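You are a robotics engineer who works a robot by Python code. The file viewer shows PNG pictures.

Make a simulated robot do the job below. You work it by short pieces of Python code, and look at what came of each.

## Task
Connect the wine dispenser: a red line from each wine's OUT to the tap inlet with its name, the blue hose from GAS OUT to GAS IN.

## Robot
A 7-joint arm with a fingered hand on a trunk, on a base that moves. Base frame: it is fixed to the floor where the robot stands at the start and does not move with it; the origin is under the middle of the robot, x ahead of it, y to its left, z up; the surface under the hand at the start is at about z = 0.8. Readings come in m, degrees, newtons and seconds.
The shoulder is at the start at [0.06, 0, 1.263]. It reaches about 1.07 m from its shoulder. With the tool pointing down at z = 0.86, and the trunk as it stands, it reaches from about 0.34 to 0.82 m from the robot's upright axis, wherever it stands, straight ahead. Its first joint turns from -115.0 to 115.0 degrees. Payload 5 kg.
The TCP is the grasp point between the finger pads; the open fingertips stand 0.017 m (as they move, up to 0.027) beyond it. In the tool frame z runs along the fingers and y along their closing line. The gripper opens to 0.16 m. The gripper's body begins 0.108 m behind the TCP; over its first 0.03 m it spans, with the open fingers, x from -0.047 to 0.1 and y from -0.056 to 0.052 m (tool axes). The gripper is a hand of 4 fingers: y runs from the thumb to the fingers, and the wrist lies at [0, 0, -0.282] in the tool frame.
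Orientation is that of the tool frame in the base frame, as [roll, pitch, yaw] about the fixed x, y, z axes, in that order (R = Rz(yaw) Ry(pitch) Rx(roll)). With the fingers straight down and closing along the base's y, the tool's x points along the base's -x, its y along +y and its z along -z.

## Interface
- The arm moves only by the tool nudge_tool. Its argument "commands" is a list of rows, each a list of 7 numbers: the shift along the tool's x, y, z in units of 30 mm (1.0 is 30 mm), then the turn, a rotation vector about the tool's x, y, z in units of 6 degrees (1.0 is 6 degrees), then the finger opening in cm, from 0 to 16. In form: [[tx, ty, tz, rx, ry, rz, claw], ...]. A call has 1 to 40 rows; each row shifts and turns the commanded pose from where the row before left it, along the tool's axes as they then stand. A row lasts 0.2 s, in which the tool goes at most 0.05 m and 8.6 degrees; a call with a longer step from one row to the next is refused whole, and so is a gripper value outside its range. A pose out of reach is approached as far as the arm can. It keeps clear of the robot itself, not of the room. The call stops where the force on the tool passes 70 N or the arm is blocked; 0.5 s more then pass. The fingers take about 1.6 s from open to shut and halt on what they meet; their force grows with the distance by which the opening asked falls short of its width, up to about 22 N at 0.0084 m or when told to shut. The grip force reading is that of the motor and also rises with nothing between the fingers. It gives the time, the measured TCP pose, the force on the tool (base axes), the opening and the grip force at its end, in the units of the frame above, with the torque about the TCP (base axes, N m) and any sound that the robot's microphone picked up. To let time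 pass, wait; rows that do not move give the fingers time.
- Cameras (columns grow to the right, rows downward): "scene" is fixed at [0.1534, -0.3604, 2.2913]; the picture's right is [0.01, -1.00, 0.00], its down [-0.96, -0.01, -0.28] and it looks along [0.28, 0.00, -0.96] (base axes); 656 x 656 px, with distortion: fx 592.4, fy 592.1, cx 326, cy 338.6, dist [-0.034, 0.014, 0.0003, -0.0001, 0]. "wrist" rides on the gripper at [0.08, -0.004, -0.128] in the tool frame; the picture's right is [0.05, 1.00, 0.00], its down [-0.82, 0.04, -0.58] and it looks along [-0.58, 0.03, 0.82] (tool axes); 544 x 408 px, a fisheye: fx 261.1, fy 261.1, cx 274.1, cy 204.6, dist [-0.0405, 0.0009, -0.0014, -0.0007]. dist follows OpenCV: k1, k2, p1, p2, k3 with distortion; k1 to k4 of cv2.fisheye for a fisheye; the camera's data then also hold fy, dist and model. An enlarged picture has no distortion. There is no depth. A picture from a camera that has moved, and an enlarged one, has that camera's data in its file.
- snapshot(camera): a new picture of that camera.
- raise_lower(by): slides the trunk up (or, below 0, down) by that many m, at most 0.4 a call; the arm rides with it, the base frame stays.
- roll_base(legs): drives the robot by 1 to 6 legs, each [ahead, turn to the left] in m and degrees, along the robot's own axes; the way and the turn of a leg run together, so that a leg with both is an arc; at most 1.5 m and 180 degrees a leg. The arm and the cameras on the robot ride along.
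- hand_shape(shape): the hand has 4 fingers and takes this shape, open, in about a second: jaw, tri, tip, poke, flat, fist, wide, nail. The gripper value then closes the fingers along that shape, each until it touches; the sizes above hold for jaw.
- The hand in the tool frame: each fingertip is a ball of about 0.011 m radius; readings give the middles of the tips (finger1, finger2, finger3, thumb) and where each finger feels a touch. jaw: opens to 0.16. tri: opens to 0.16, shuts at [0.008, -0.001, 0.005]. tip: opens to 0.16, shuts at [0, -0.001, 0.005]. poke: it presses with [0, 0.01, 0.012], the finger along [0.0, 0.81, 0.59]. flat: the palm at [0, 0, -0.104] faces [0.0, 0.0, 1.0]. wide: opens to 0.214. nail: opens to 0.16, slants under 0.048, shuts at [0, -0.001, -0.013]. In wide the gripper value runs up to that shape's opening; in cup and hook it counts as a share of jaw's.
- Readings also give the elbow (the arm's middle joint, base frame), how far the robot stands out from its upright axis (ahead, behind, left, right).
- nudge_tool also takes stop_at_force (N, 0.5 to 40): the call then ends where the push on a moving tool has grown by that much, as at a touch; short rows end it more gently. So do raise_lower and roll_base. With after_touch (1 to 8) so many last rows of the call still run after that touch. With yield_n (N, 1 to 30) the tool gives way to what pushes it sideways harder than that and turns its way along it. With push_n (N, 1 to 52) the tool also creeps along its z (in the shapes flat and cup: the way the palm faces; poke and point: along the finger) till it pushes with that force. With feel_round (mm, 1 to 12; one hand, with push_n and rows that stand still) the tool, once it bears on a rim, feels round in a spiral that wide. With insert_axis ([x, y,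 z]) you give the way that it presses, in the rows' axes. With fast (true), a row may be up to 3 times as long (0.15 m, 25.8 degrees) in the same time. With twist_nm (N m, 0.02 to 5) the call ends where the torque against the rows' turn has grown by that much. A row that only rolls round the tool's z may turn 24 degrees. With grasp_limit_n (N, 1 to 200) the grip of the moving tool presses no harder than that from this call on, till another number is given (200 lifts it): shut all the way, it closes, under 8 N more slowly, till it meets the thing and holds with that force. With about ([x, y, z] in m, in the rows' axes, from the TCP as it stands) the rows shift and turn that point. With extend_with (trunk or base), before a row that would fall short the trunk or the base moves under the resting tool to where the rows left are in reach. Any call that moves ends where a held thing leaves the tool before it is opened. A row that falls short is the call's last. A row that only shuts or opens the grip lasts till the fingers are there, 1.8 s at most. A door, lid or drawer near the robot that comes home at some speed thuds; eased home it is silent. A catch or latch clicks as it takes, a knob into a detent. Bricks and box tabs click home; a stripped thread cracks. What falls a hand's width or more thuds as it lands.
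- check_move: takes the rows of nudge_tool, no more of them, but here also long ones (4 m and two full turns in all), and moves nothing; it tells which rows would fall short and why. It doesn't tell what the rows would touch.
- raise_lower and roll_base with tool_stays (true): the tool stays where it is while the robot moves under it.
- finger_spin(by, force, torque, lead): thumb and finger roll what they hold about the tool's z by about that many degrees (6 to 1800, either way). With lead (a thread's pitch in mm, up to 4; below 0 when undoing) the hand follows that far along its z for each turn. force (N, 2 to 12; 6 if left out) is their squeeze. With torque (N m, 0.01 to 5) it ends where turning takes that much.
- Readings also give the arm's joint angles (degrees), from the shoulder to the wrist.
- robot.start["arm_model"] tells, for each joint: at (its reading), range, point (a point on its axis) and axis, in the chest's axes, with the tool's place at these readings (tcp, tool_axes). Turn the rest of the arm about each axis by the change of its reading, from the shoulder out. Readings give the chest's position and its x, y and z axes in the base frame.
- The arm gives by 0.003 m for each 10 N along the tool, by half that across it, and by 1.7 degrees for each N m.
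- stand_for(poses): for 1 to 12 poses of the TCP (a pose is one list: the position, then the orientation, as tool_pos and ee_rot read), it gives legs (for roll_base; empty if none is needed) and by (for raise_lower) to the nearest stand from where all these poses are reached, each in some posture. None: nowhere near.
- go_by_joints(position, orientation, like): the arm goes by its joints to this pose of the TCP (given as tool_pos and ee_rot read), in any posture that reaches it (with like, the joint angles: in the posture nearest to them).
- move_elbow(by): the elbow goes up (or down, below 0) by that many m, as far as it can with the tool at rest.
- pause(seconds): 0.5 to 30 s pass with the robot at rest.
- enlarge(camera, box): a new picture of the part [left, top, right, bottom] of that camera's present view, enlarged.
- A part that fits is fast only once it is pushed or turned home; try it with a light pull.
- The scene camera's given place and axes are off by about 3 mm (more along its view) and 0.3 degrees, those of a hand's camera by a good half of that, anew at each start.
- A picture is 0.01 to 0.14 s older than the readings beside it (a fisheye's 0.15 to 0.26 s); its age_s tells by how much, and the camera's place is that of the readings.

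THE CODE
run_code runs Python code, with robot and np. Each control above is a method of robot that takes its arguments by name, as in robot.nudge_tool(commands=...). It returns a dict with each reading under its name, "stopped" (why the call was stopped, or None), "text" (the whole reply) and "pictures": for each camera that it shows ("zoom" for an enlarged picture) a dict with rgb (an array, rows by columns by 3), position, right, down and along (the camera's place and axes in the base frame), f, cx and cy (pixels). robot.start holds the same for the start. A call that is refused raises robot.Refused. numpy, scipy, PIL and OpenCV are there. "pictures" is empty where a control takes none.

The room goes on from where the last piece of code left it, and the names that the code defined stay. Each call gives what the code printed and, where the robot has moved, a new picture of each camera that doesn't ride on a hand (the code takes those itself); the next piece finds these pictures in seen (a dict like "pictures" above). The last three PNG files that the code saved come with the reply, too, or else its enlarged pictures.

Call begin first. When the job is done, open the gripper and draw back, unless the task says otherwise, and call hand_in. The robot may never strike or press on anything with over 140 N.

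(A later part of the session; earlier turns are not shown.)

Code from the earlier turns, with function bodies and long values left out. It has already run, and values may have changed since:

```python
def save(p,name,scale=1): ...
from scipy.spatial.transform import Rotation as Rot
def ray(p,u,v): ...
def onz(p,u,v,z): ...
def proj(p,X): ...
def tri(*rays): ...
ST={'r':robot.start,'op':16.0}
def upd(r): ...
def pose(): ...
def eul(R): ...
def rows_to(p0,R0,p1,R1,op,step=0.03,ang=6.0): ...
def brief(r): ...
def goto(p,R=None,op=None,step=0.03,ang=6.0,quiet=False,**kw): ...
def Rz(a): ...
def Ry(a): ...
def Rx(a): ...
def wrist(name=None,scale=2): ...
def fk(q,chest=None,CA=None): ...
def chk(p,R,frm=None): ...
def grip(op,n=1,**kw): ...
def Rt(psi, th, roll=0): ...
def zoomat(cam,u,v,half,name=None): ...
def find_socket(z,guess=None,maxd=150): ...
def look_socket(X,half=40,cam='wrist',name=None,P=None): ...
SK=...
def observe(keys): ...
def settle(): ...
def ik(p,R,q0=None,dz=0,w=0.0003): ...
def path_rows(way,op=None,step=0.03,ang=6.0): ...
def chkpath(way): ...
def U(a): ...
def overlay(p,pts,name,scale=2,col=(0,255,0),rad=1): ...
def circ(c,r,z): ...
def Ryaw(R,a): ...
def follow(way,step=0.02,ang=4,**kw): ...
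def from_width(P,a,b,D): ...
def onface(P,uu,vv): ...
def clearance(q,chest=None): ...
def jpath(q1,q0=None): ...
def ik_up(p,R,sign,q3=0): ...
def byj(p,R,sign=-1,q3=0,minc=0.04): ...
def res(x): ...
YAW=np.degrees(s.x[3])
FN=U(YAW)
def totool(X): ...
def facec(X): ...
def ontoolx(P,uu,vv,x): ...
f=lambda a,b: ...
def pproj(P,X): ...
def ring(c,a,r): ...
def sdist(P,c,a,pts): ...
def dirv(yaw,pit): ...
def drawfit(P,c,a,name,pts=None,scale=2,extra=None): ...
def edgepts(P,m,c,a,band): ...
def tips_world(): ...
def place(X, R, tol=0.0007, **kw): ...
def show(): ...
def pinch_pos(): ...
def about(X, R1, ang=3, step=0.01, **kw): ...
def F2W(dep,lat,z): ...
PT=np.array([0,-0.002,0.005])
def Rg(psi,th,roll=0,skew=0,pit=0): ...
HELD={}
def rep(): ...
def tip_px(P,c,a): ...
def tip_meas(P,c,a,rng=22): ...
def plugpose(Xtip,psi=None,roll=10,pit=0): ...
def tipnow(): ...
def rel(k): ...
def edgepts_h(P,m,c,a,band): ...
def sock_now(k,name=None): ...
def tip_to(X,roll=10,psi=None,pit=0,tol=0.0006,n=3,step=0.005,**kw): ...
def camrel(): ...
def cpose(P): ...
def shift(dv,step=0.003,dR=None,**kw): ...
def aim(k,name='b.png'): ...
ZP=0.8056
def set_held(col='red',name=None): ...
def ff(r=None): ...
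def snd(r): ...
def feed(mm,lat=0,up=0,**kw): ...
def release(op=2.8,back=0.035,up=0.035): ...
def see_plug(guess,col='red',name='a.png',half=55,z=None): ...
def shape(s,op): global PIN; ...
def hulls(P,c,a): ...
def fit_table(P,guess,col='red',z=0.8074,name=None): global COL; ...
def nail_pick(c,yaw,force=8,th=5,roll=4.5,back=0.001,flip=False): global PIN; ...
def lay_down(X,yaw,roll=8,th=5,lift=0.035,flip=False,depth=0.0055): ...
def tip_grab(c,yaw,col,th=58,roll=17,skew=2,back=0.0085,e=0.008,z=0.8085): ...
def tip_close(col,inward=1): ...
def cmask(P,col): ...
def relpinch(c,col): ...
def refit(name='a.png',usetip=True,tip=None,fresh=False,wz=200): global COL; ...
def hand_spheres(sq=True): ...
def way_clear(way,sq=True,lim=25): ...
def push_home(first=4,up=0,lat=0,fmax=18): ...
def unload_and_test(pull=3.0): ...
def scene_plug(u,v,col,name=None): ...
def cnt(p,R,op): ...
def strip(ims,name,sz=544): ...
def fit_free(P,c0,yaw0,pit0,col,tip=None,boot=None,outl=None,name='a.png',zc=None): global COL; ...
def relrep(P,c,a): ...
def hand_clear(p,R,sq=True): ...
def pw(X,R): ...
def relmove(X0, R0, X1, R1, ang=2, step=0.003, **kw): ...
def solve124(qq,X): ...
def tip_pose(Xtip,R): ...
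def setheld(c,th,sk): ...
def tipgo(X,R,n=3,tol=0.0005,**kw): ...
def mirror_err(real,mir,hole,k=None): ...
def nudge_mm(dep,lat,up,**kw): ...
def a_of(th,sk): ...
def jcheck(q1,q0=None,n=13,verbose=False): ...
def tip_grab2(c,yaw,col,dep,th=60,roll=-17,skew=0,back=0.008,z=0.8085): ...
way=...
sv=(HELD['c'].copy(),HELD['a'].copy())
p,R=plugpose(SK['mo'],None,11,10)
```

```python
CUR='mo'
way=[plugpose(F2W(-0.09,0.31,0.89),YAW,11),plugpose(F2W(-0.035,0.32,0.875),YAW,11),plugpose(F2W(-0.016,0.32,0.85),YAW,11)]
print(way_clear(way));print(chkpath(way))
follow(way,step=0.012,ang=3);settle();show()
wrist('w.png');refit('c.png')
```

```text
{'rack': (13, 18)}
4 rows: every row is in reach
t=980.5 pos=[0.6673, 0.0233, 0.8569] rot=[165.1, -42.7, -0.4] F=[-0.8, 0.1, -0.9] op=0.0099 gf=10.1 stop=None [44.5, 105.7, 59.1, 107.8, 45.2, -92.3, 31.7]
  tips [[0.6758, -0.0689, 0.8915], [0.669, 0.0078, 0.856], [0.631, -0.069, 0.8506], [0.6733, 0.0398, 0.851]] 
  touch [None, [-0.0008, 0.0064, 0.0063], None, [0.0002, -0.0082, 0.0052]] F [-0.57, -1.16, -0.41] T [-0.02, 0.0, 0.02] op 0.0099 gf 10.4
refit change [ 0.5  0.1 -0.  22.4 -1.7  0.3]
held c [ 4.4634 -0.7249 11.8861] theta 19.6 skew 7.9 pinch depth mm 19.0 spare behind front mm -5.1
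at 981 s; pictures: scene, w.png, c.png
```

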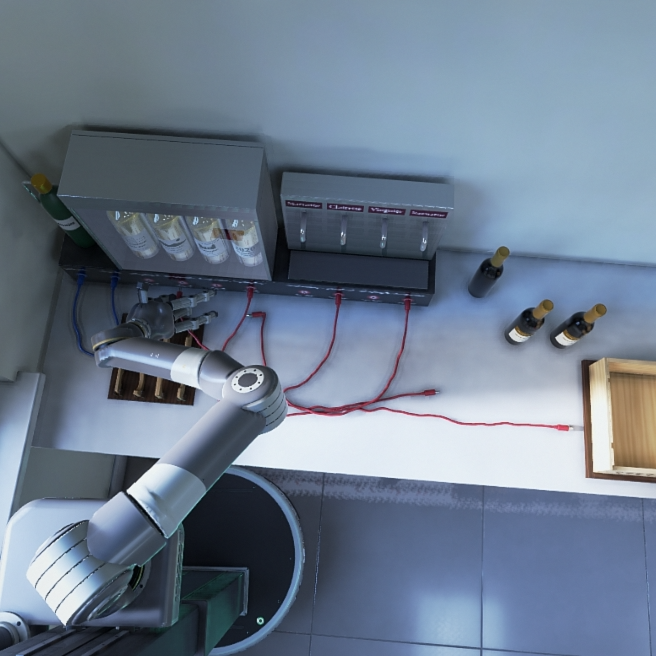

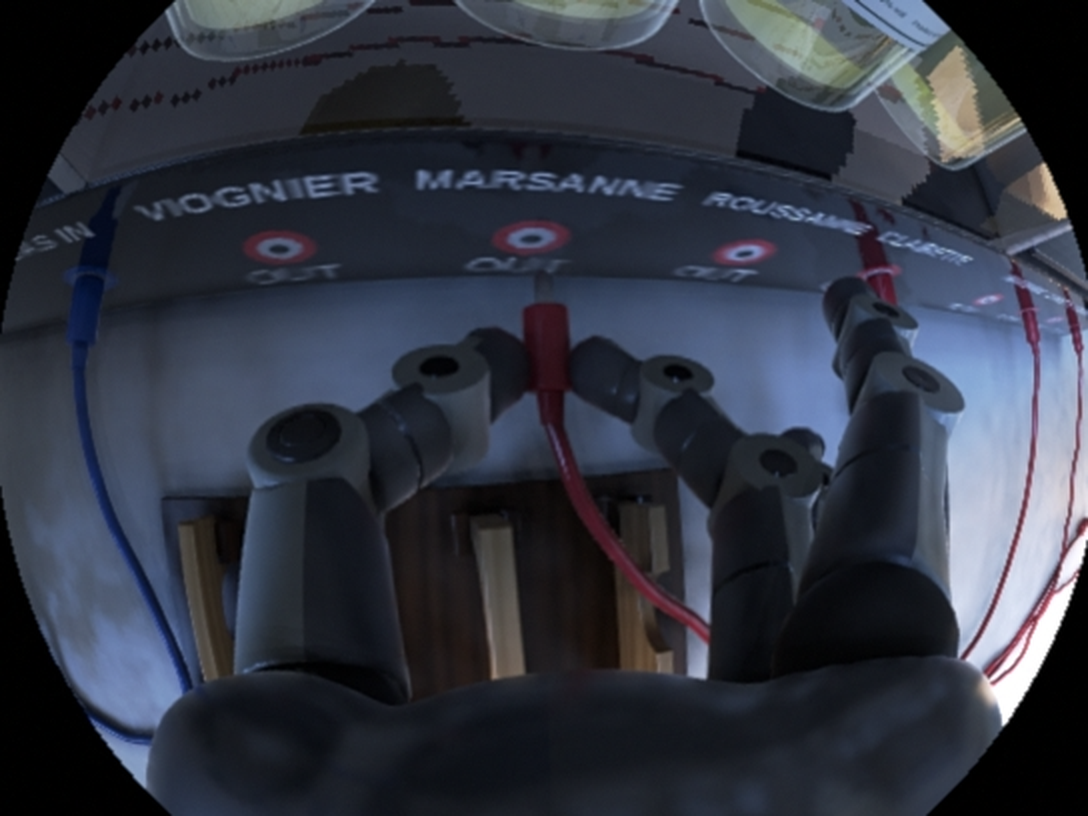

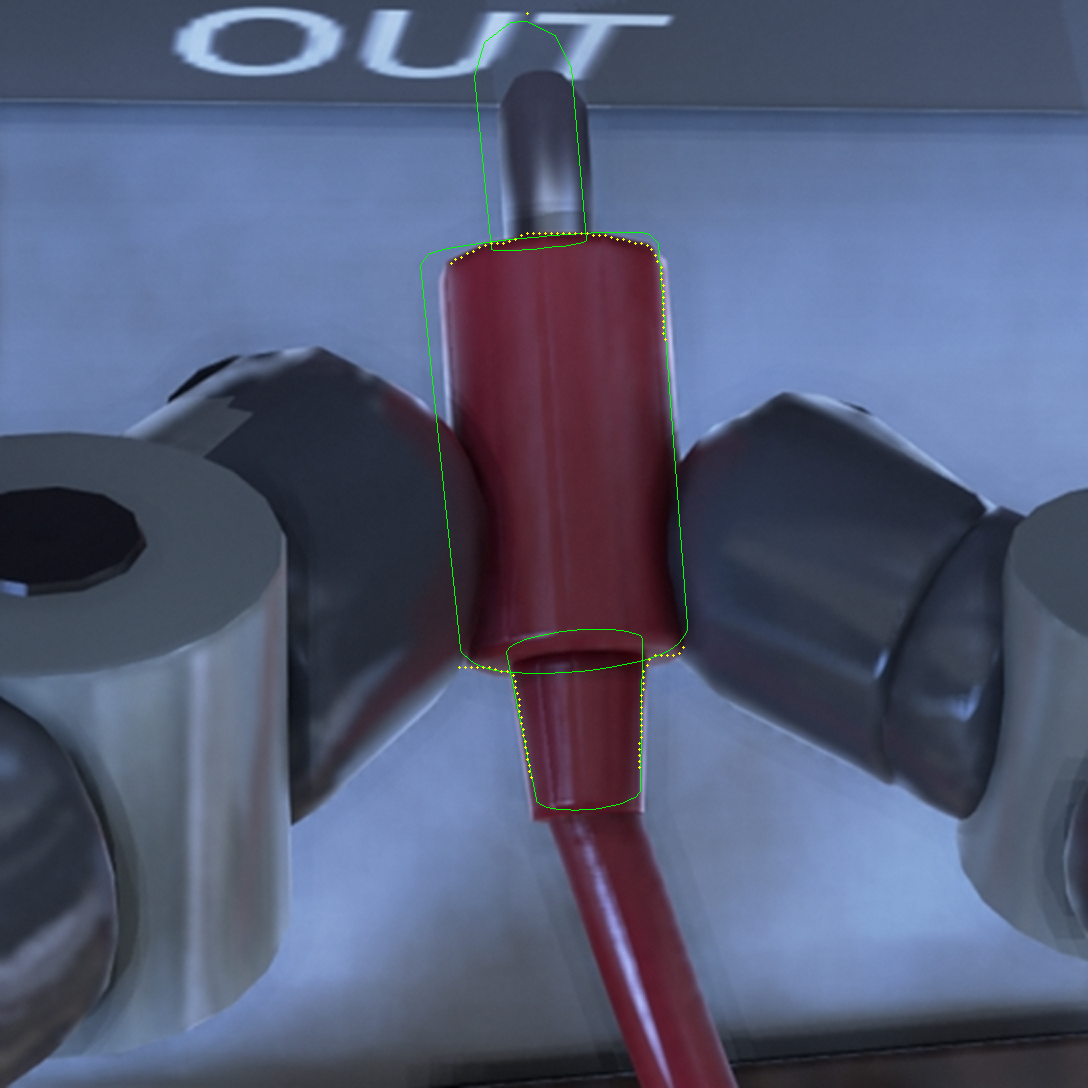

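```python
HELD['c'],HELD['a']=sv[0].copy(),sv[1].copy()
refit('c.png',tip=(271,35.5))
tip_to(SK['mo']-FN*0.005,roll=11);settle();show()
e=aim('mo')
```

```text
refit change [ 0.1  0.4 -0.  -1.6  1.   2. ]
held c [ 2.7413 -0.1515 14.0732] theta 43.8 skew 5.7 pinch depth mm 20.9 spare behind front mm -0.5
  tips [[0.6872, -0.0697, 0.8791], [0.6796, 0.0068, 0.8434], [0.6432, -0.0706, 0.8374], [0.6835, 0.0389, 0.8385]] 
  touch [None, [0.0001, 0.0061, 0.0047], None, [0.0, -0.0075, 0.0057]] F [0.0, -0.21, -0.18] T [0.0, 0.0, 0.02] op 0.0098 gf 10.0
tip - socket mm [-6.2 -0.1  0.3] angles [-0.2 -0.2] socket-model [-0.1 -1.9 -1.4]
at 984 s; pictures: scene, c.png, b.png
```

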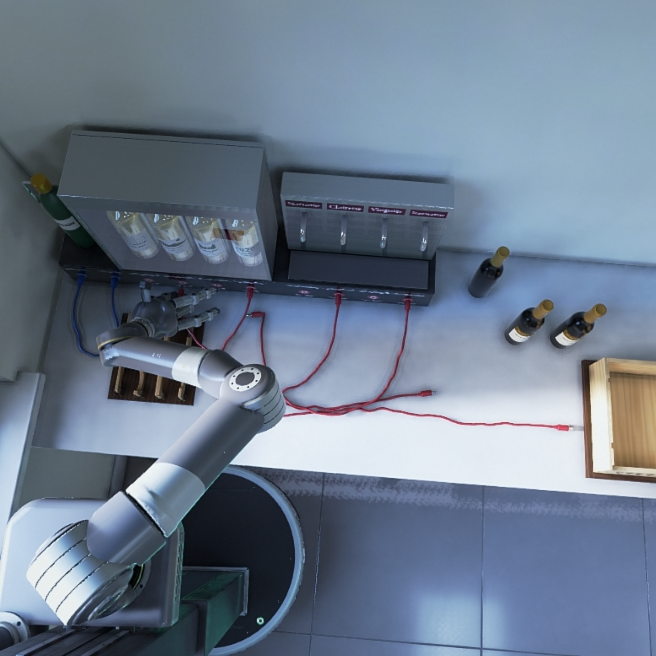

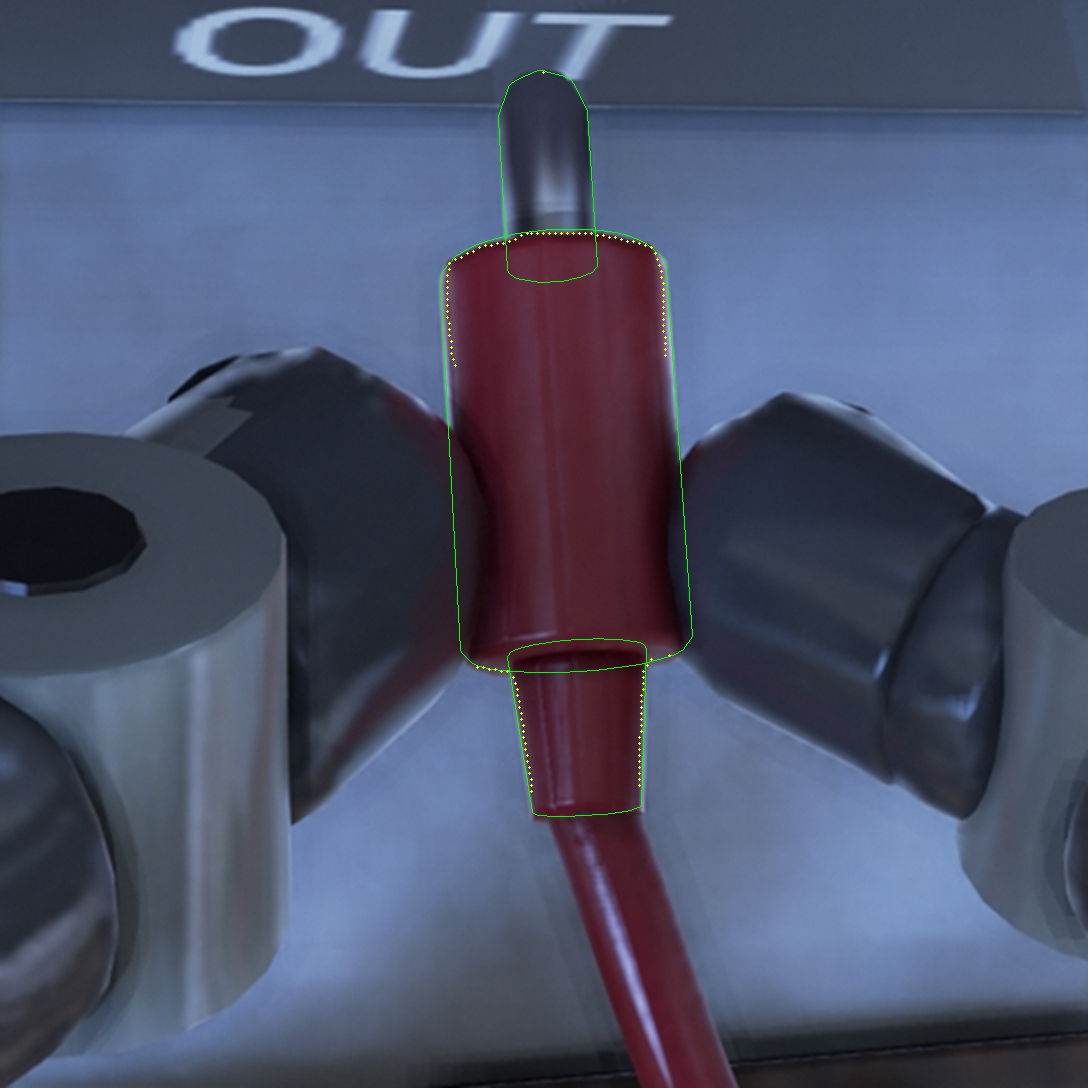

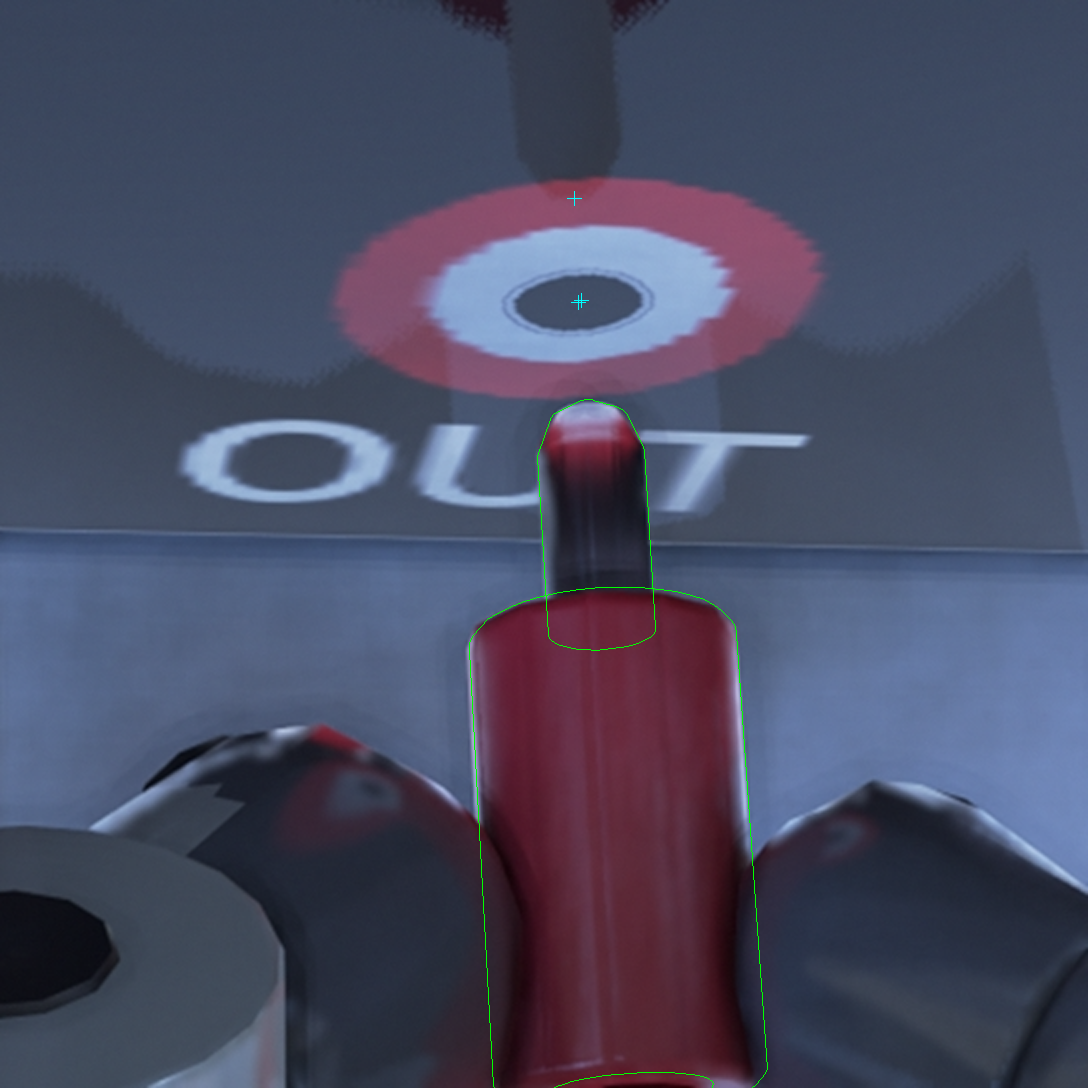

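```python
mirror_err((589,402),(572,200),(578,301))
feed(4,lat=0.2);feed(3);feed(2);feed(2)
z=zoomat('wrist',270,170,55);save(z,'a.png',2)
```

```text
tip - hole (depth, lat, up) mm [-6.1 -0.1  0.1]
tip [-2.6 -0.3 -0.4] F [-0.3 -0.3  0. ] op 0.0099 touch [1, 3] [] 
tip [ 0.7  0.3 -1.3] F [-0.6 -0.4 -0.3] op 0.0099 touch [1, 3] [] 
tip [ 3.4 -1.  -0.1] F [-0.7 -0.8 -0.3] op 0.0099 touch [1, 3] [] 
tip [ 4.6  0.1 -1.1] F [-1.7 -1.1 -0.2] op 0.0099 touch [1, 3] []
at 990 s; pictures: scene, a.png
```

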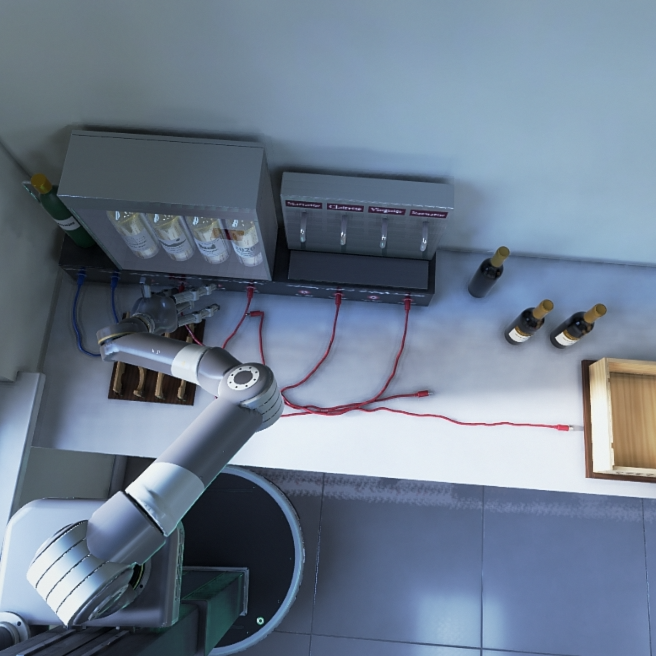

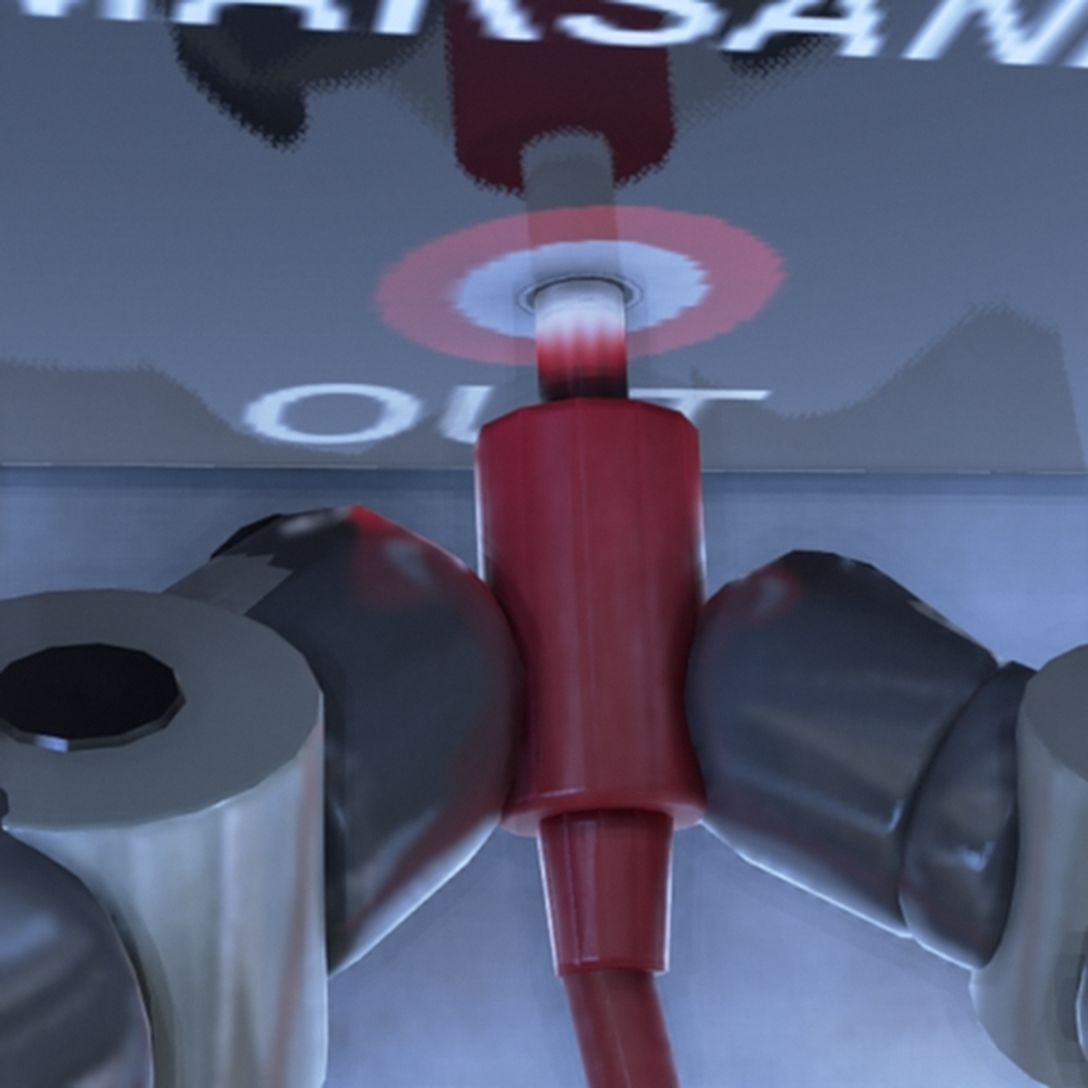

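```python
def retilt(al):
    p,R=pose();X0=p+R@PT;Q=Rot.from_rotvec([0,np.radians(al),0]).as_matrix();R1=R@Q
    print({k:v for k,v in hand_clear(X0-R1@PT,R1).items() if v[0]<20})
    relmove(X0,R,X0,R1,ang=2)
    HELD['c']=PT+Q.T@(HELD['c']-PT);HELD['a']=Q.T@HELD['a'];rep()
p,R=pose();X0=p+R@PT;R1=R@Rot.from_rotvec([0,np.radians(10),0]).as_matrix()
cl=hand_clear(X0-R1@PT,R1);print(cl)
if cl['rack'][0]>5: retilt(10)
z=zoomat('wrist',270,170,55);save(z,'a.png',2)
```

```text
{'rack': (9, 19), 'counter': (24, 7), 'plinth': (11, 0), 'cab': (11, 0), 'wall': (225, 24), 'sill': (213, 24), 'bottle': (655, 0)}
{'rack': (9, 19), 'plinth': (11, 0), 'cab': (11, 0)}
pinch [-0.0286  0.3228  0.8401] None
  tips [[0.6943, -0.0694, 0.8823], [0.6908, 0.0056, 0.8432], [0.6583, -0.0732, 0.8333], [0.6934, 0.0365, 0.8389]] 
  touch [None, [-0.0004, 0.0062, 0.0049], None, [0.0006, -0.0079, 0.0043]] F [0.15, -1.41, -1.89] T [-0.02, 0.1, -0.02] op 0.0105 gf 22.1
held c [ 1.1241 -0.1515 14.4114] theta 53.8 skew 5.7 pinch depth mm 21.5 spare behind front mm 3.9
at 992 s; pictures: scene, a.png
```

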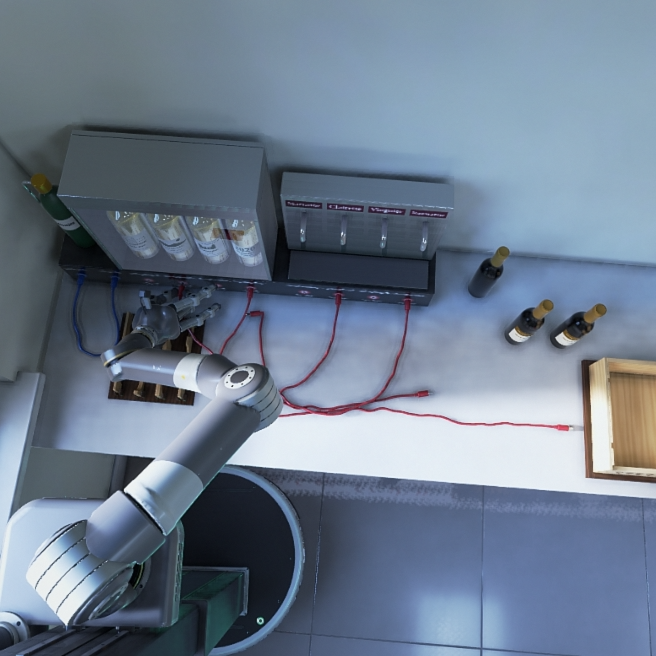

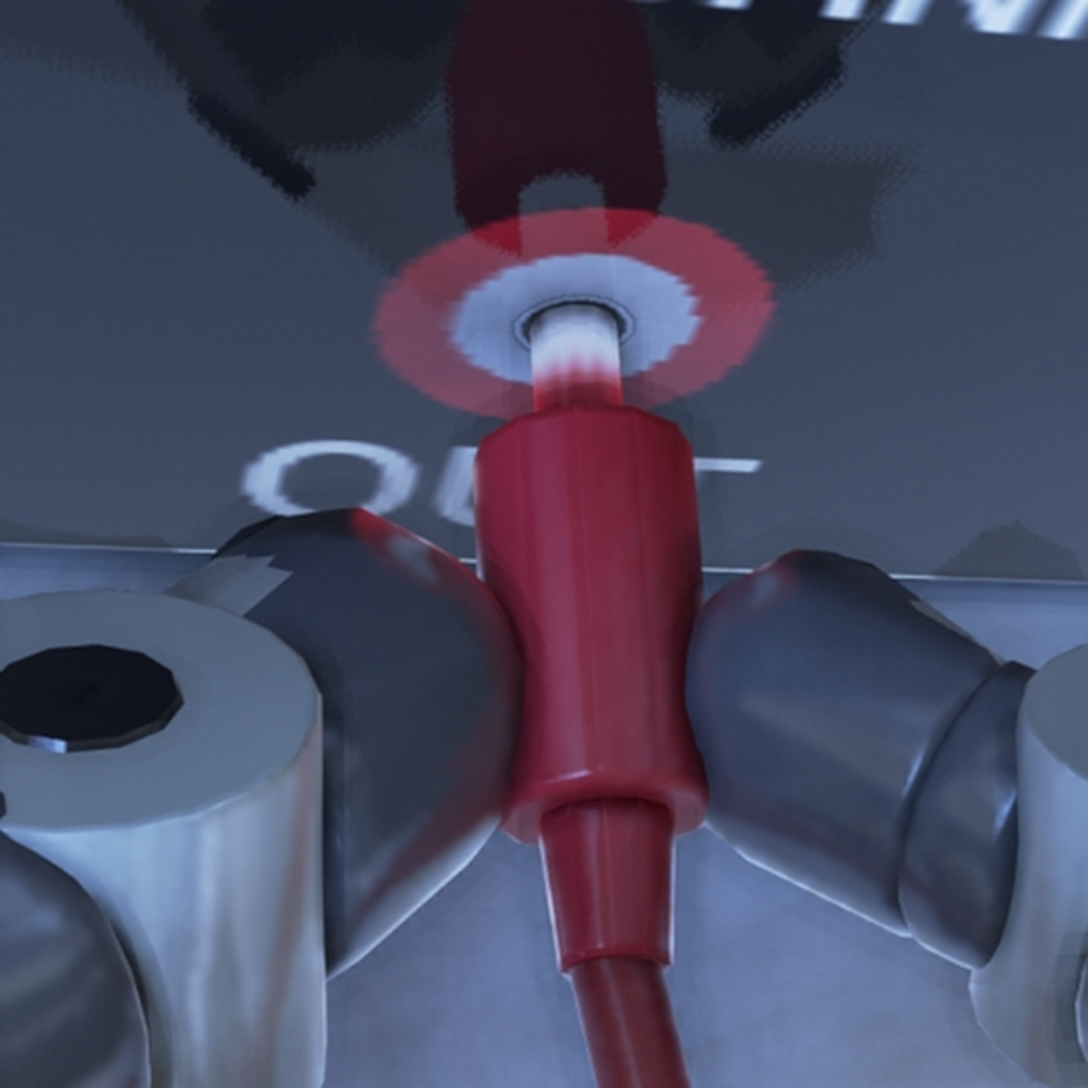

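```python
nudge_mm(0.5,-1.0,-0.8)
ok=push_home(first=2,fmax=22);print(ok)
```

```text
F [-1.1  0.1 -1.7] op 0.0105 gf 9.9 touch [1, 3] [] 
tip [ 5.1 -1.9 -2.3] F [-2.9 -0.4 -1. ] op 0.0105 touch [1, 3] [] 
tip [ 7.7 -2.2 -1.5] F [-4.1 -0.2 -1.1] op 0.0106 touch [1, 3] [] 
tip [ 8.5 -0.9 -2.2] F [-5.   0.1 -1. ] op 0.0106 touch [1, 3] [] 
tip [ 8.8 -1.2 -1.5] F [-7.5 -0.2 -0.6] op 0.0106 touch [1, 3] [] 
tip [10.7 -1.7 -3.4] F [-9.8  0.3 -0.3] op 0.0106 touch [1, 3] [] 
tip [11.2 -1.2 -2.9] F [-11.8   0.1  -0.4] op 0.0107 touch [1, 3] [] 
tip [15.5  0.1 -1.9] F [-9.  -0.9  0.1] op 0.0107 touch [1, 3] ['heard: snap'] 
tip [16.  -0.  -2.1] F [-10.7  -1.    0.5] op 0.0107 touch [1, 3] [] 
True
at 1001 s; pictures: scene, a.png
```

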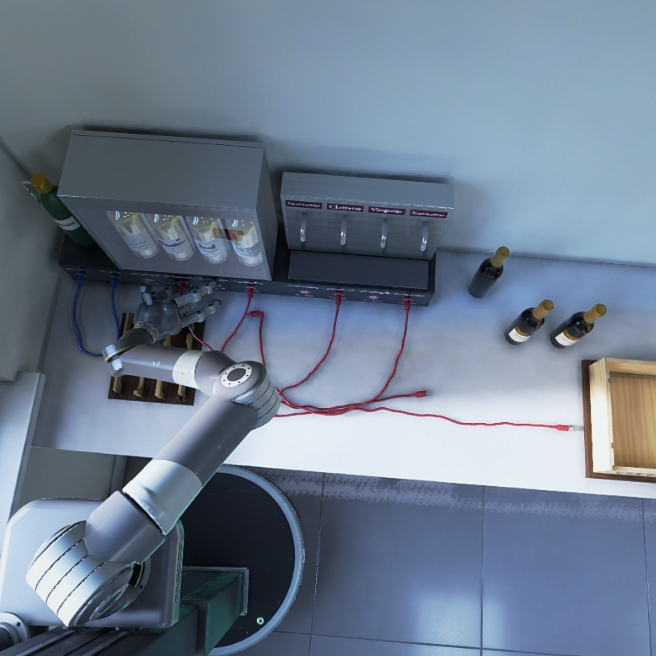

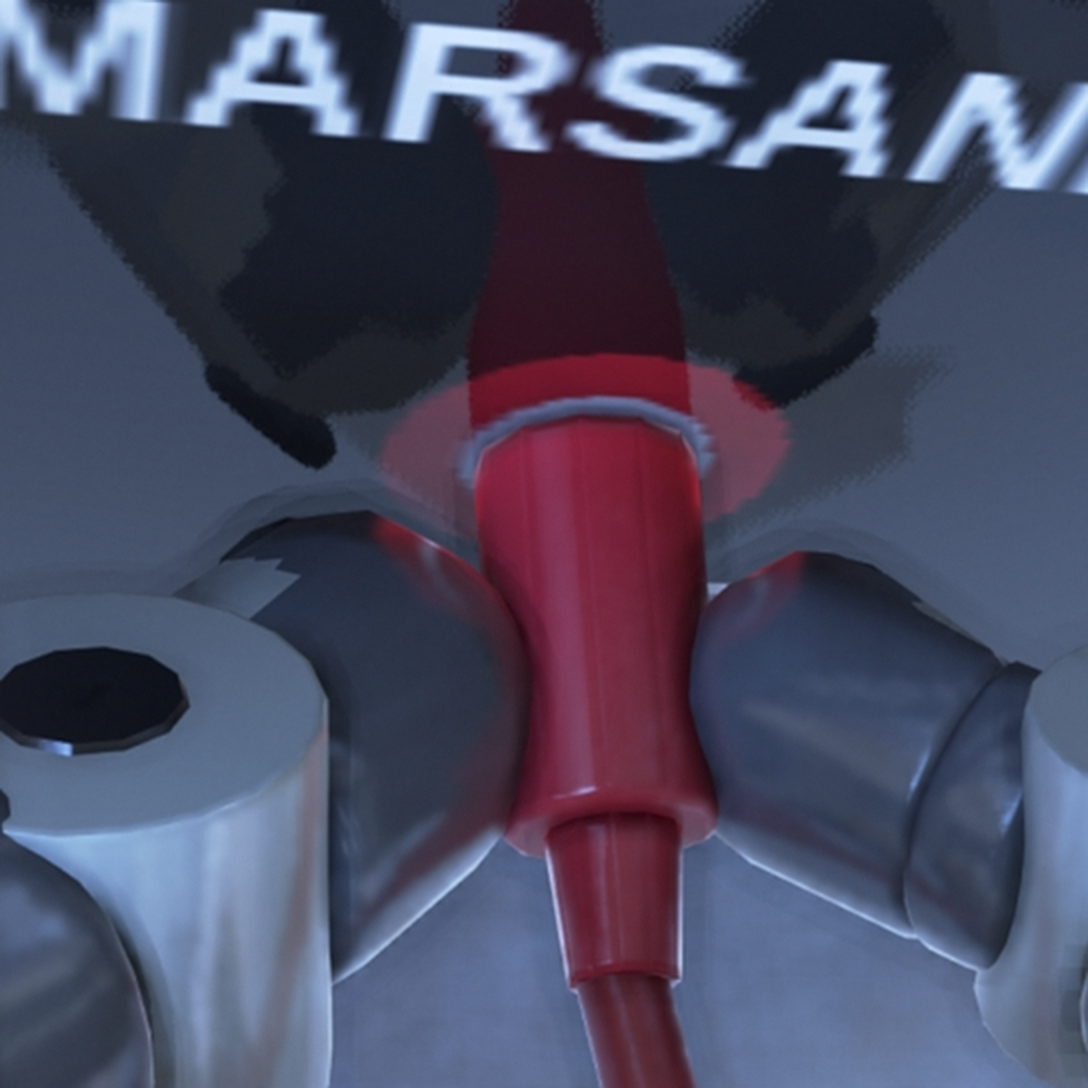

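```python
unload_and_test()
grip(1.7);grip(2.6)
shift(-FN*0.006+[0,0,0.022],step=0.006);show()
shift(-FN*0.02+[0,0,0.04],step=0.01);settle();show()
wrist('w.png')
```

```text
tip [16.1 -1.  -3.1] F [-5.4 -0.7 -0.1] op 0.0106 touch [1, 3] [] 
tip [14.3 -1.2 -2.1] F [0.4 0.1 0.5] op 0.0101 touch [1, 3] [] 
tip [14.4 -1.1 -2.3] F [2.4 0.3 0.7] op 0.01 touch [1, 3] [] 
tip [14.4 -1.2 -2.4] F [3.4 0.7 0.5] op 0.0101 touch [1, 3] [] 
t=1006.0 pos=[0.6978, 0.0202, 0.8431] rot=[162.2, -53.2, 4.8] F=[-0.7, 0.6, -0.4] op=0.0143 gf=0.1 stop=None [[0.0292, 0.0937, 0.0047], [0.0002, 0.0169, 0.0061], [-0.0297, 0.0939, 0.0057], [0.0, -0.0209, 0.0046]]
t=1007.1 pos=[0.698, 0.0203, 0.8432] rot=[162.2, -53.2, 4.8] F=[-0.1, -0.2, -0.1] op=0.0256 gf=0.0 stop=None [[0.0294, 0.1255, -0.0149], [-0.0004, 0.0229, 0.0065], [-0.0305, 0.124, -0.014], [0.0006, -0.0259, 0.0046]]
  tips [[0.6763, -0.0966, 0.9201], [0.6922, -0.0038, 0.8653], [0.6411, -0.0994, 0.872], [0.6993, 0.044, 0.8582]] 
  touch None F [0.2, 0.2, -0.4] T [0.01, 0.01, 0.0] op 0.0257 gf 0.1
  tips [[0.657, -0.0952, 0.9607], [0.6729, -0.0024, 0.9059], [0.6218, -0.098, 0.9126], [0.68, 0.0454, 0.8988]] 
  touch None F [-0.1, -0.02, 0.01] T [-0.01, 0.0, 0.0] op 0.0257 gf 0.1
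at 1010 s; pictures: scene, a.png, w.png
```

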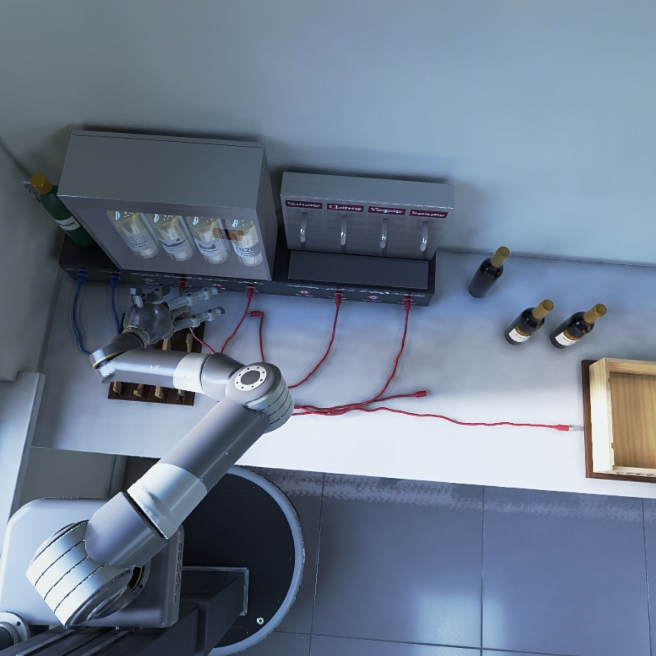

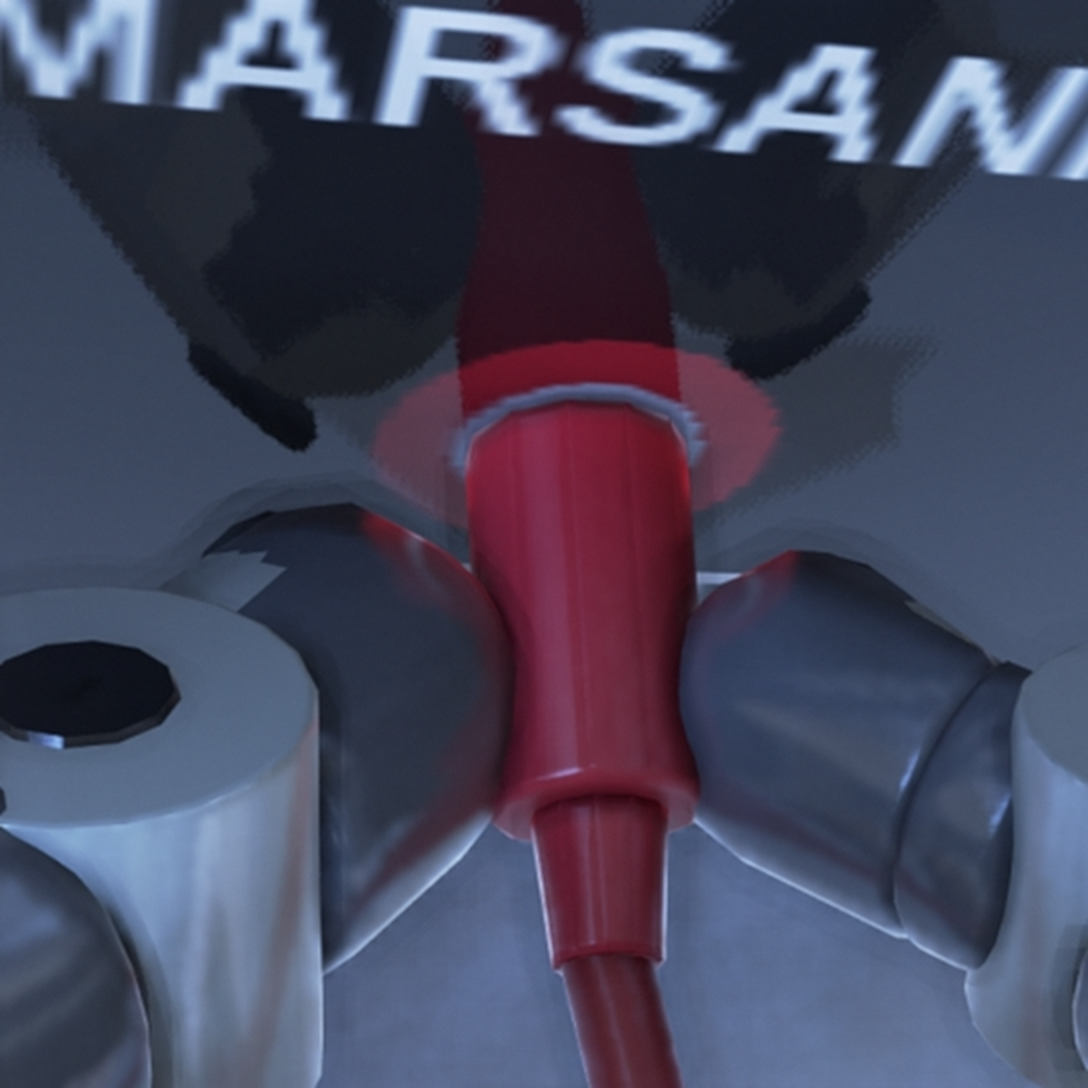

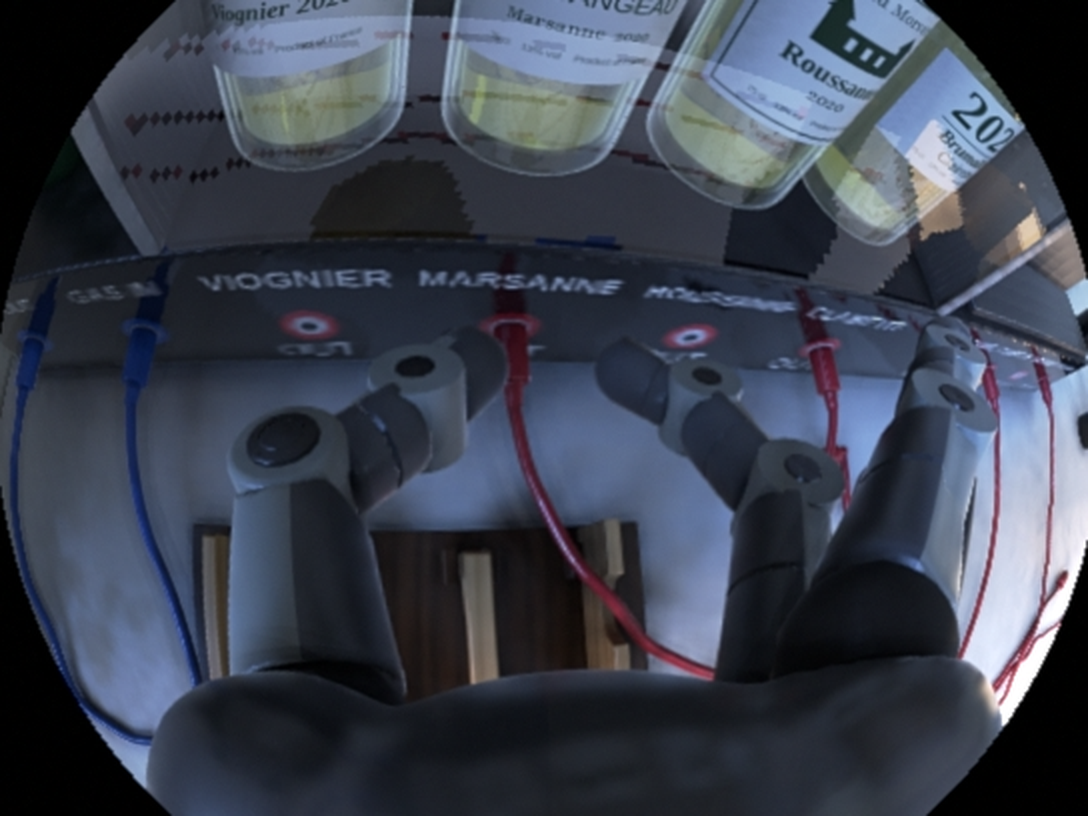

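```python
p,R=pose()
way=[(p-FN*0.10+[0,0,0.06],R),pw(F2W(-0.25,0.30,1.0),Rt(20,30,5))]
print(way_clear(way,False));print(chkpath(way))
follow(way,step=0.025,ang=5)
print(ST['r'].get('elbow'))
z=zoomat('scene',300,375,130,'a.png')
```

```text
{}
6 rows: would fall short: row 5, 6 (row 5: joint 4 at its end (1 is at the shoulder); short by 0.005 m and 1.0 degrees; the last pose is in reach with the trunk moved by -0.25 m; with extend_with the robot looks for a place from which the rows are in reach)
time_s: 1012.8
tool_pos: [0.497, 0.0154, 0.9914]
ee_rot: [169.9, -35.9, 18.1]
ft_force: [0.6, -0.3, -0.7]
wrist_torque: [0.0, 0.01, 0.01]
opening: 0.0258
gripper_force: 0.0
shape: tip
fingertips: [[0.0294, 0.1255, -0.0149], [0.0002, 0.0239, 0.0062], [-0.0303, 0.1252, -0.0145], [0.0006, -0.0259, 0.0046]]
joint angles: [65.2, 81.1, 59.8, 147.0, 50.7, -79.2, 18.1]
elbow: [0.2539, -0.3363, 1.3863]
out of reach, approached as far as the arm can: row 11 (row 11: joint 4 at its end (1 is at the shoulder); short by 0.004 m and 1.0 degrees)
joints allow a turn about the tool's z of: [90.0, -360.0]
trunk travel left (down, up): [-0.959, 0.031]
robot x, y, heading: [0.0021, 0.0001, 0.2]
stands out: [0.555, 0.302, 0.345, 0.414]
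chest position: [-0.0002, -0.0005, 1.347]
chest axes: [[1.0, 0.0, -0.0001], [0.0, 1.0, 0.0], [0.0001, 0.0, 1.0]]
t=1012.8 pos=[0.497, 0.0154, 0.9914] rot=[169.9, -35.9, 18.1] F=[0.6, -0.3, -0.7] op=0.0258 gf=0.0 stop=None [65.2, 81.1, 59.8, 147.0, 50.7, -79.2, 18.1]
[0.2539, -0.3363, 1.3863]
at 1013 s; pictures: scene, a.png
```

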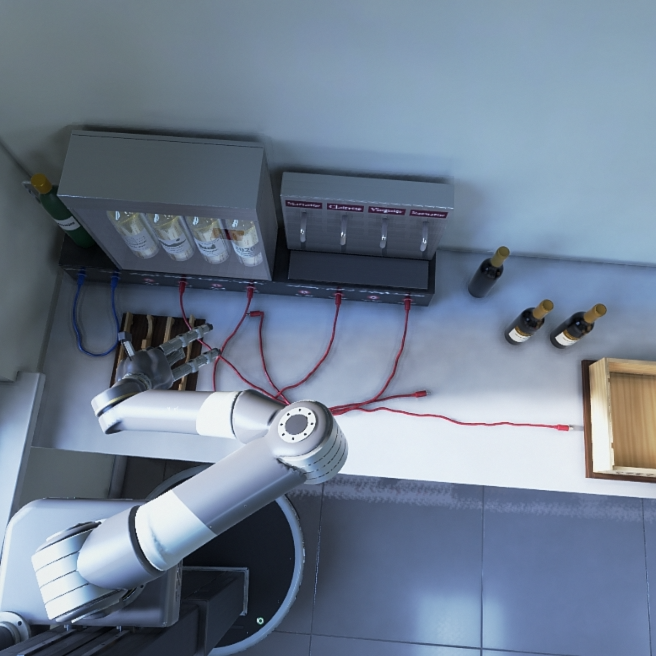

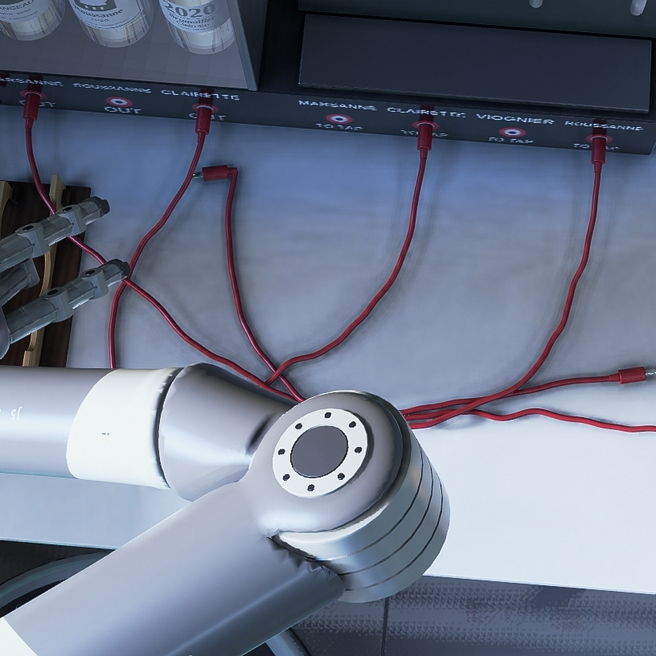

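```python
way=[pw(F2W(-0.27,0.2,0.95),Rt(50,15,5)),pw(np.array([0.41,-0.18,0.92]),Rt(78,4,5.5))]
print(way_clear(way,False));t=chkpath(way);print(t)
if 'every row' in t:
    follow(way,step=0.025,ang=5);shape('nail',2.6)
    print(ST['r'].get('elbow'));wrist('w.png')
```

```text
{}
7 rows: every row is in reach
t=1016.2 pos=[0.4114, -0.1807, 0.9243] rot=[174.5, -4.2, 78.6] F=[1.2, -0.1, 0.1] op=0.0258 gf=0.0 stop=None [55.3, 49.5, 24.7, 129.7, 96.1, -14.2, -116.9]
[0.257, -0.2521, 1.573]
at 1020 s; pictures: scene, w.png
```

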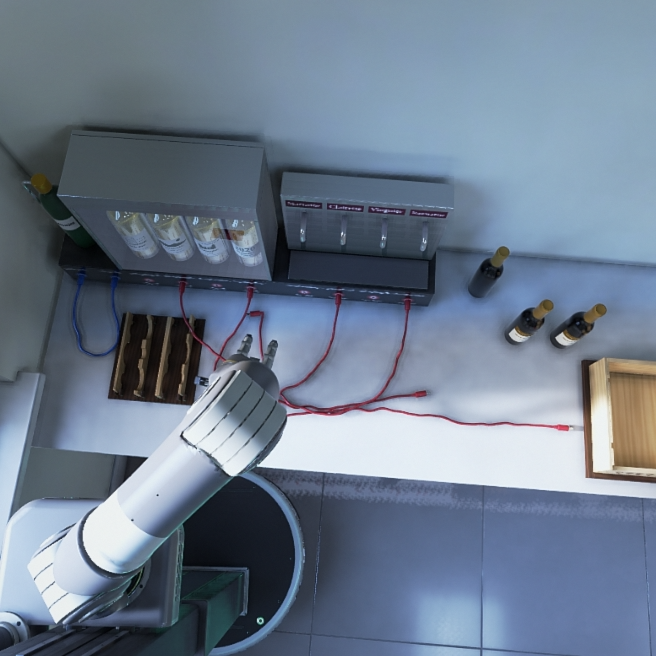

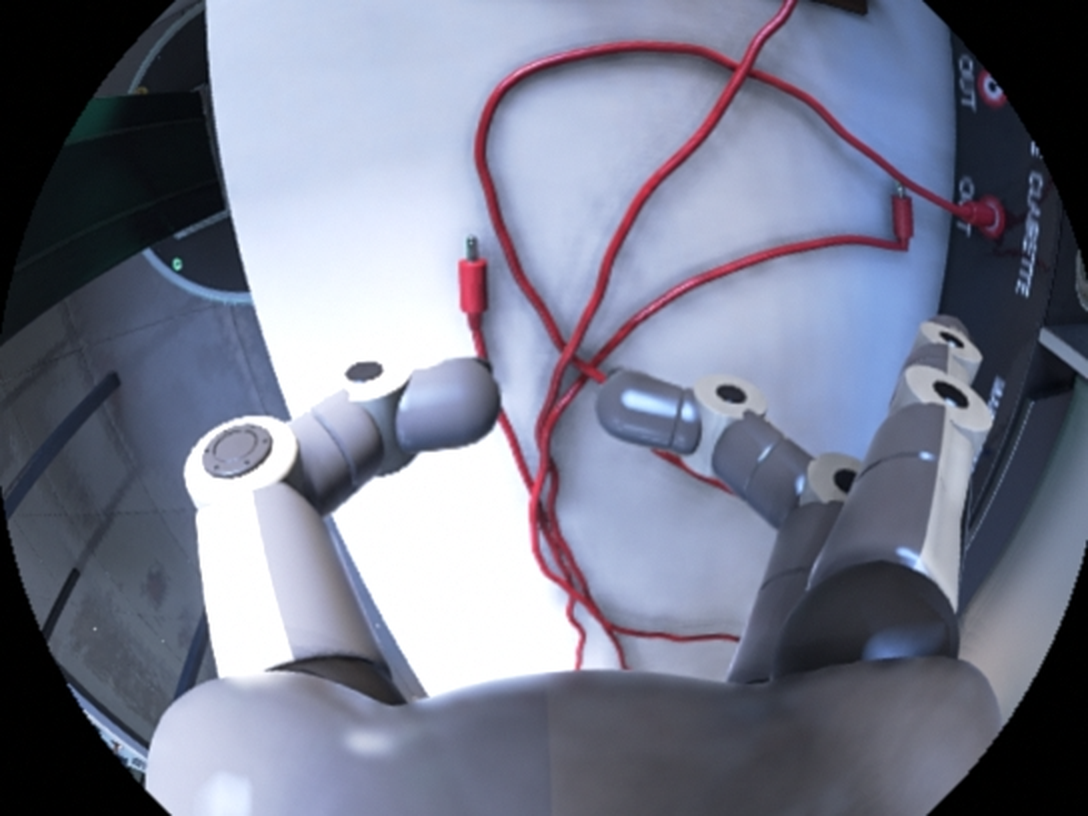

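```python
W=wrist();g=onz(W,236,143.5,ZP);print(g)
c,yaw,e=see_plug(g,'red',half=40)
place(np.array([c[0],c[1],0.855]),Rt(yaw,4,5.5),tol=0.002)
c,yaw,e=see_plug(c,'red',name='b.png');wrist('w.png')
```

```text
[ 0.3834 -0.1843  0.8056]
plug [ 0.3843 -0.1837  0.8056] 80.3 0.5 face [-0.3227  0.0974  0.8056]
pinch [ 0.3853 -0.1836  0.8538] err [ 1.1  0.1 -1.2] t=1021.1 pos=[0.3887, -0.1833, 0.8411] rot=[174.4, -3.9, 80.3] F=[0.0, -0.2, -0.5] op=0.0266 gf=0.1 stop=None
plug [ 0.384  -0.1863  0.8056] 80.2 0.6 face [-0.3228  0.0948  0.8056]
at 1021 s; pictures: scene, a.png, b.png, w.png
```

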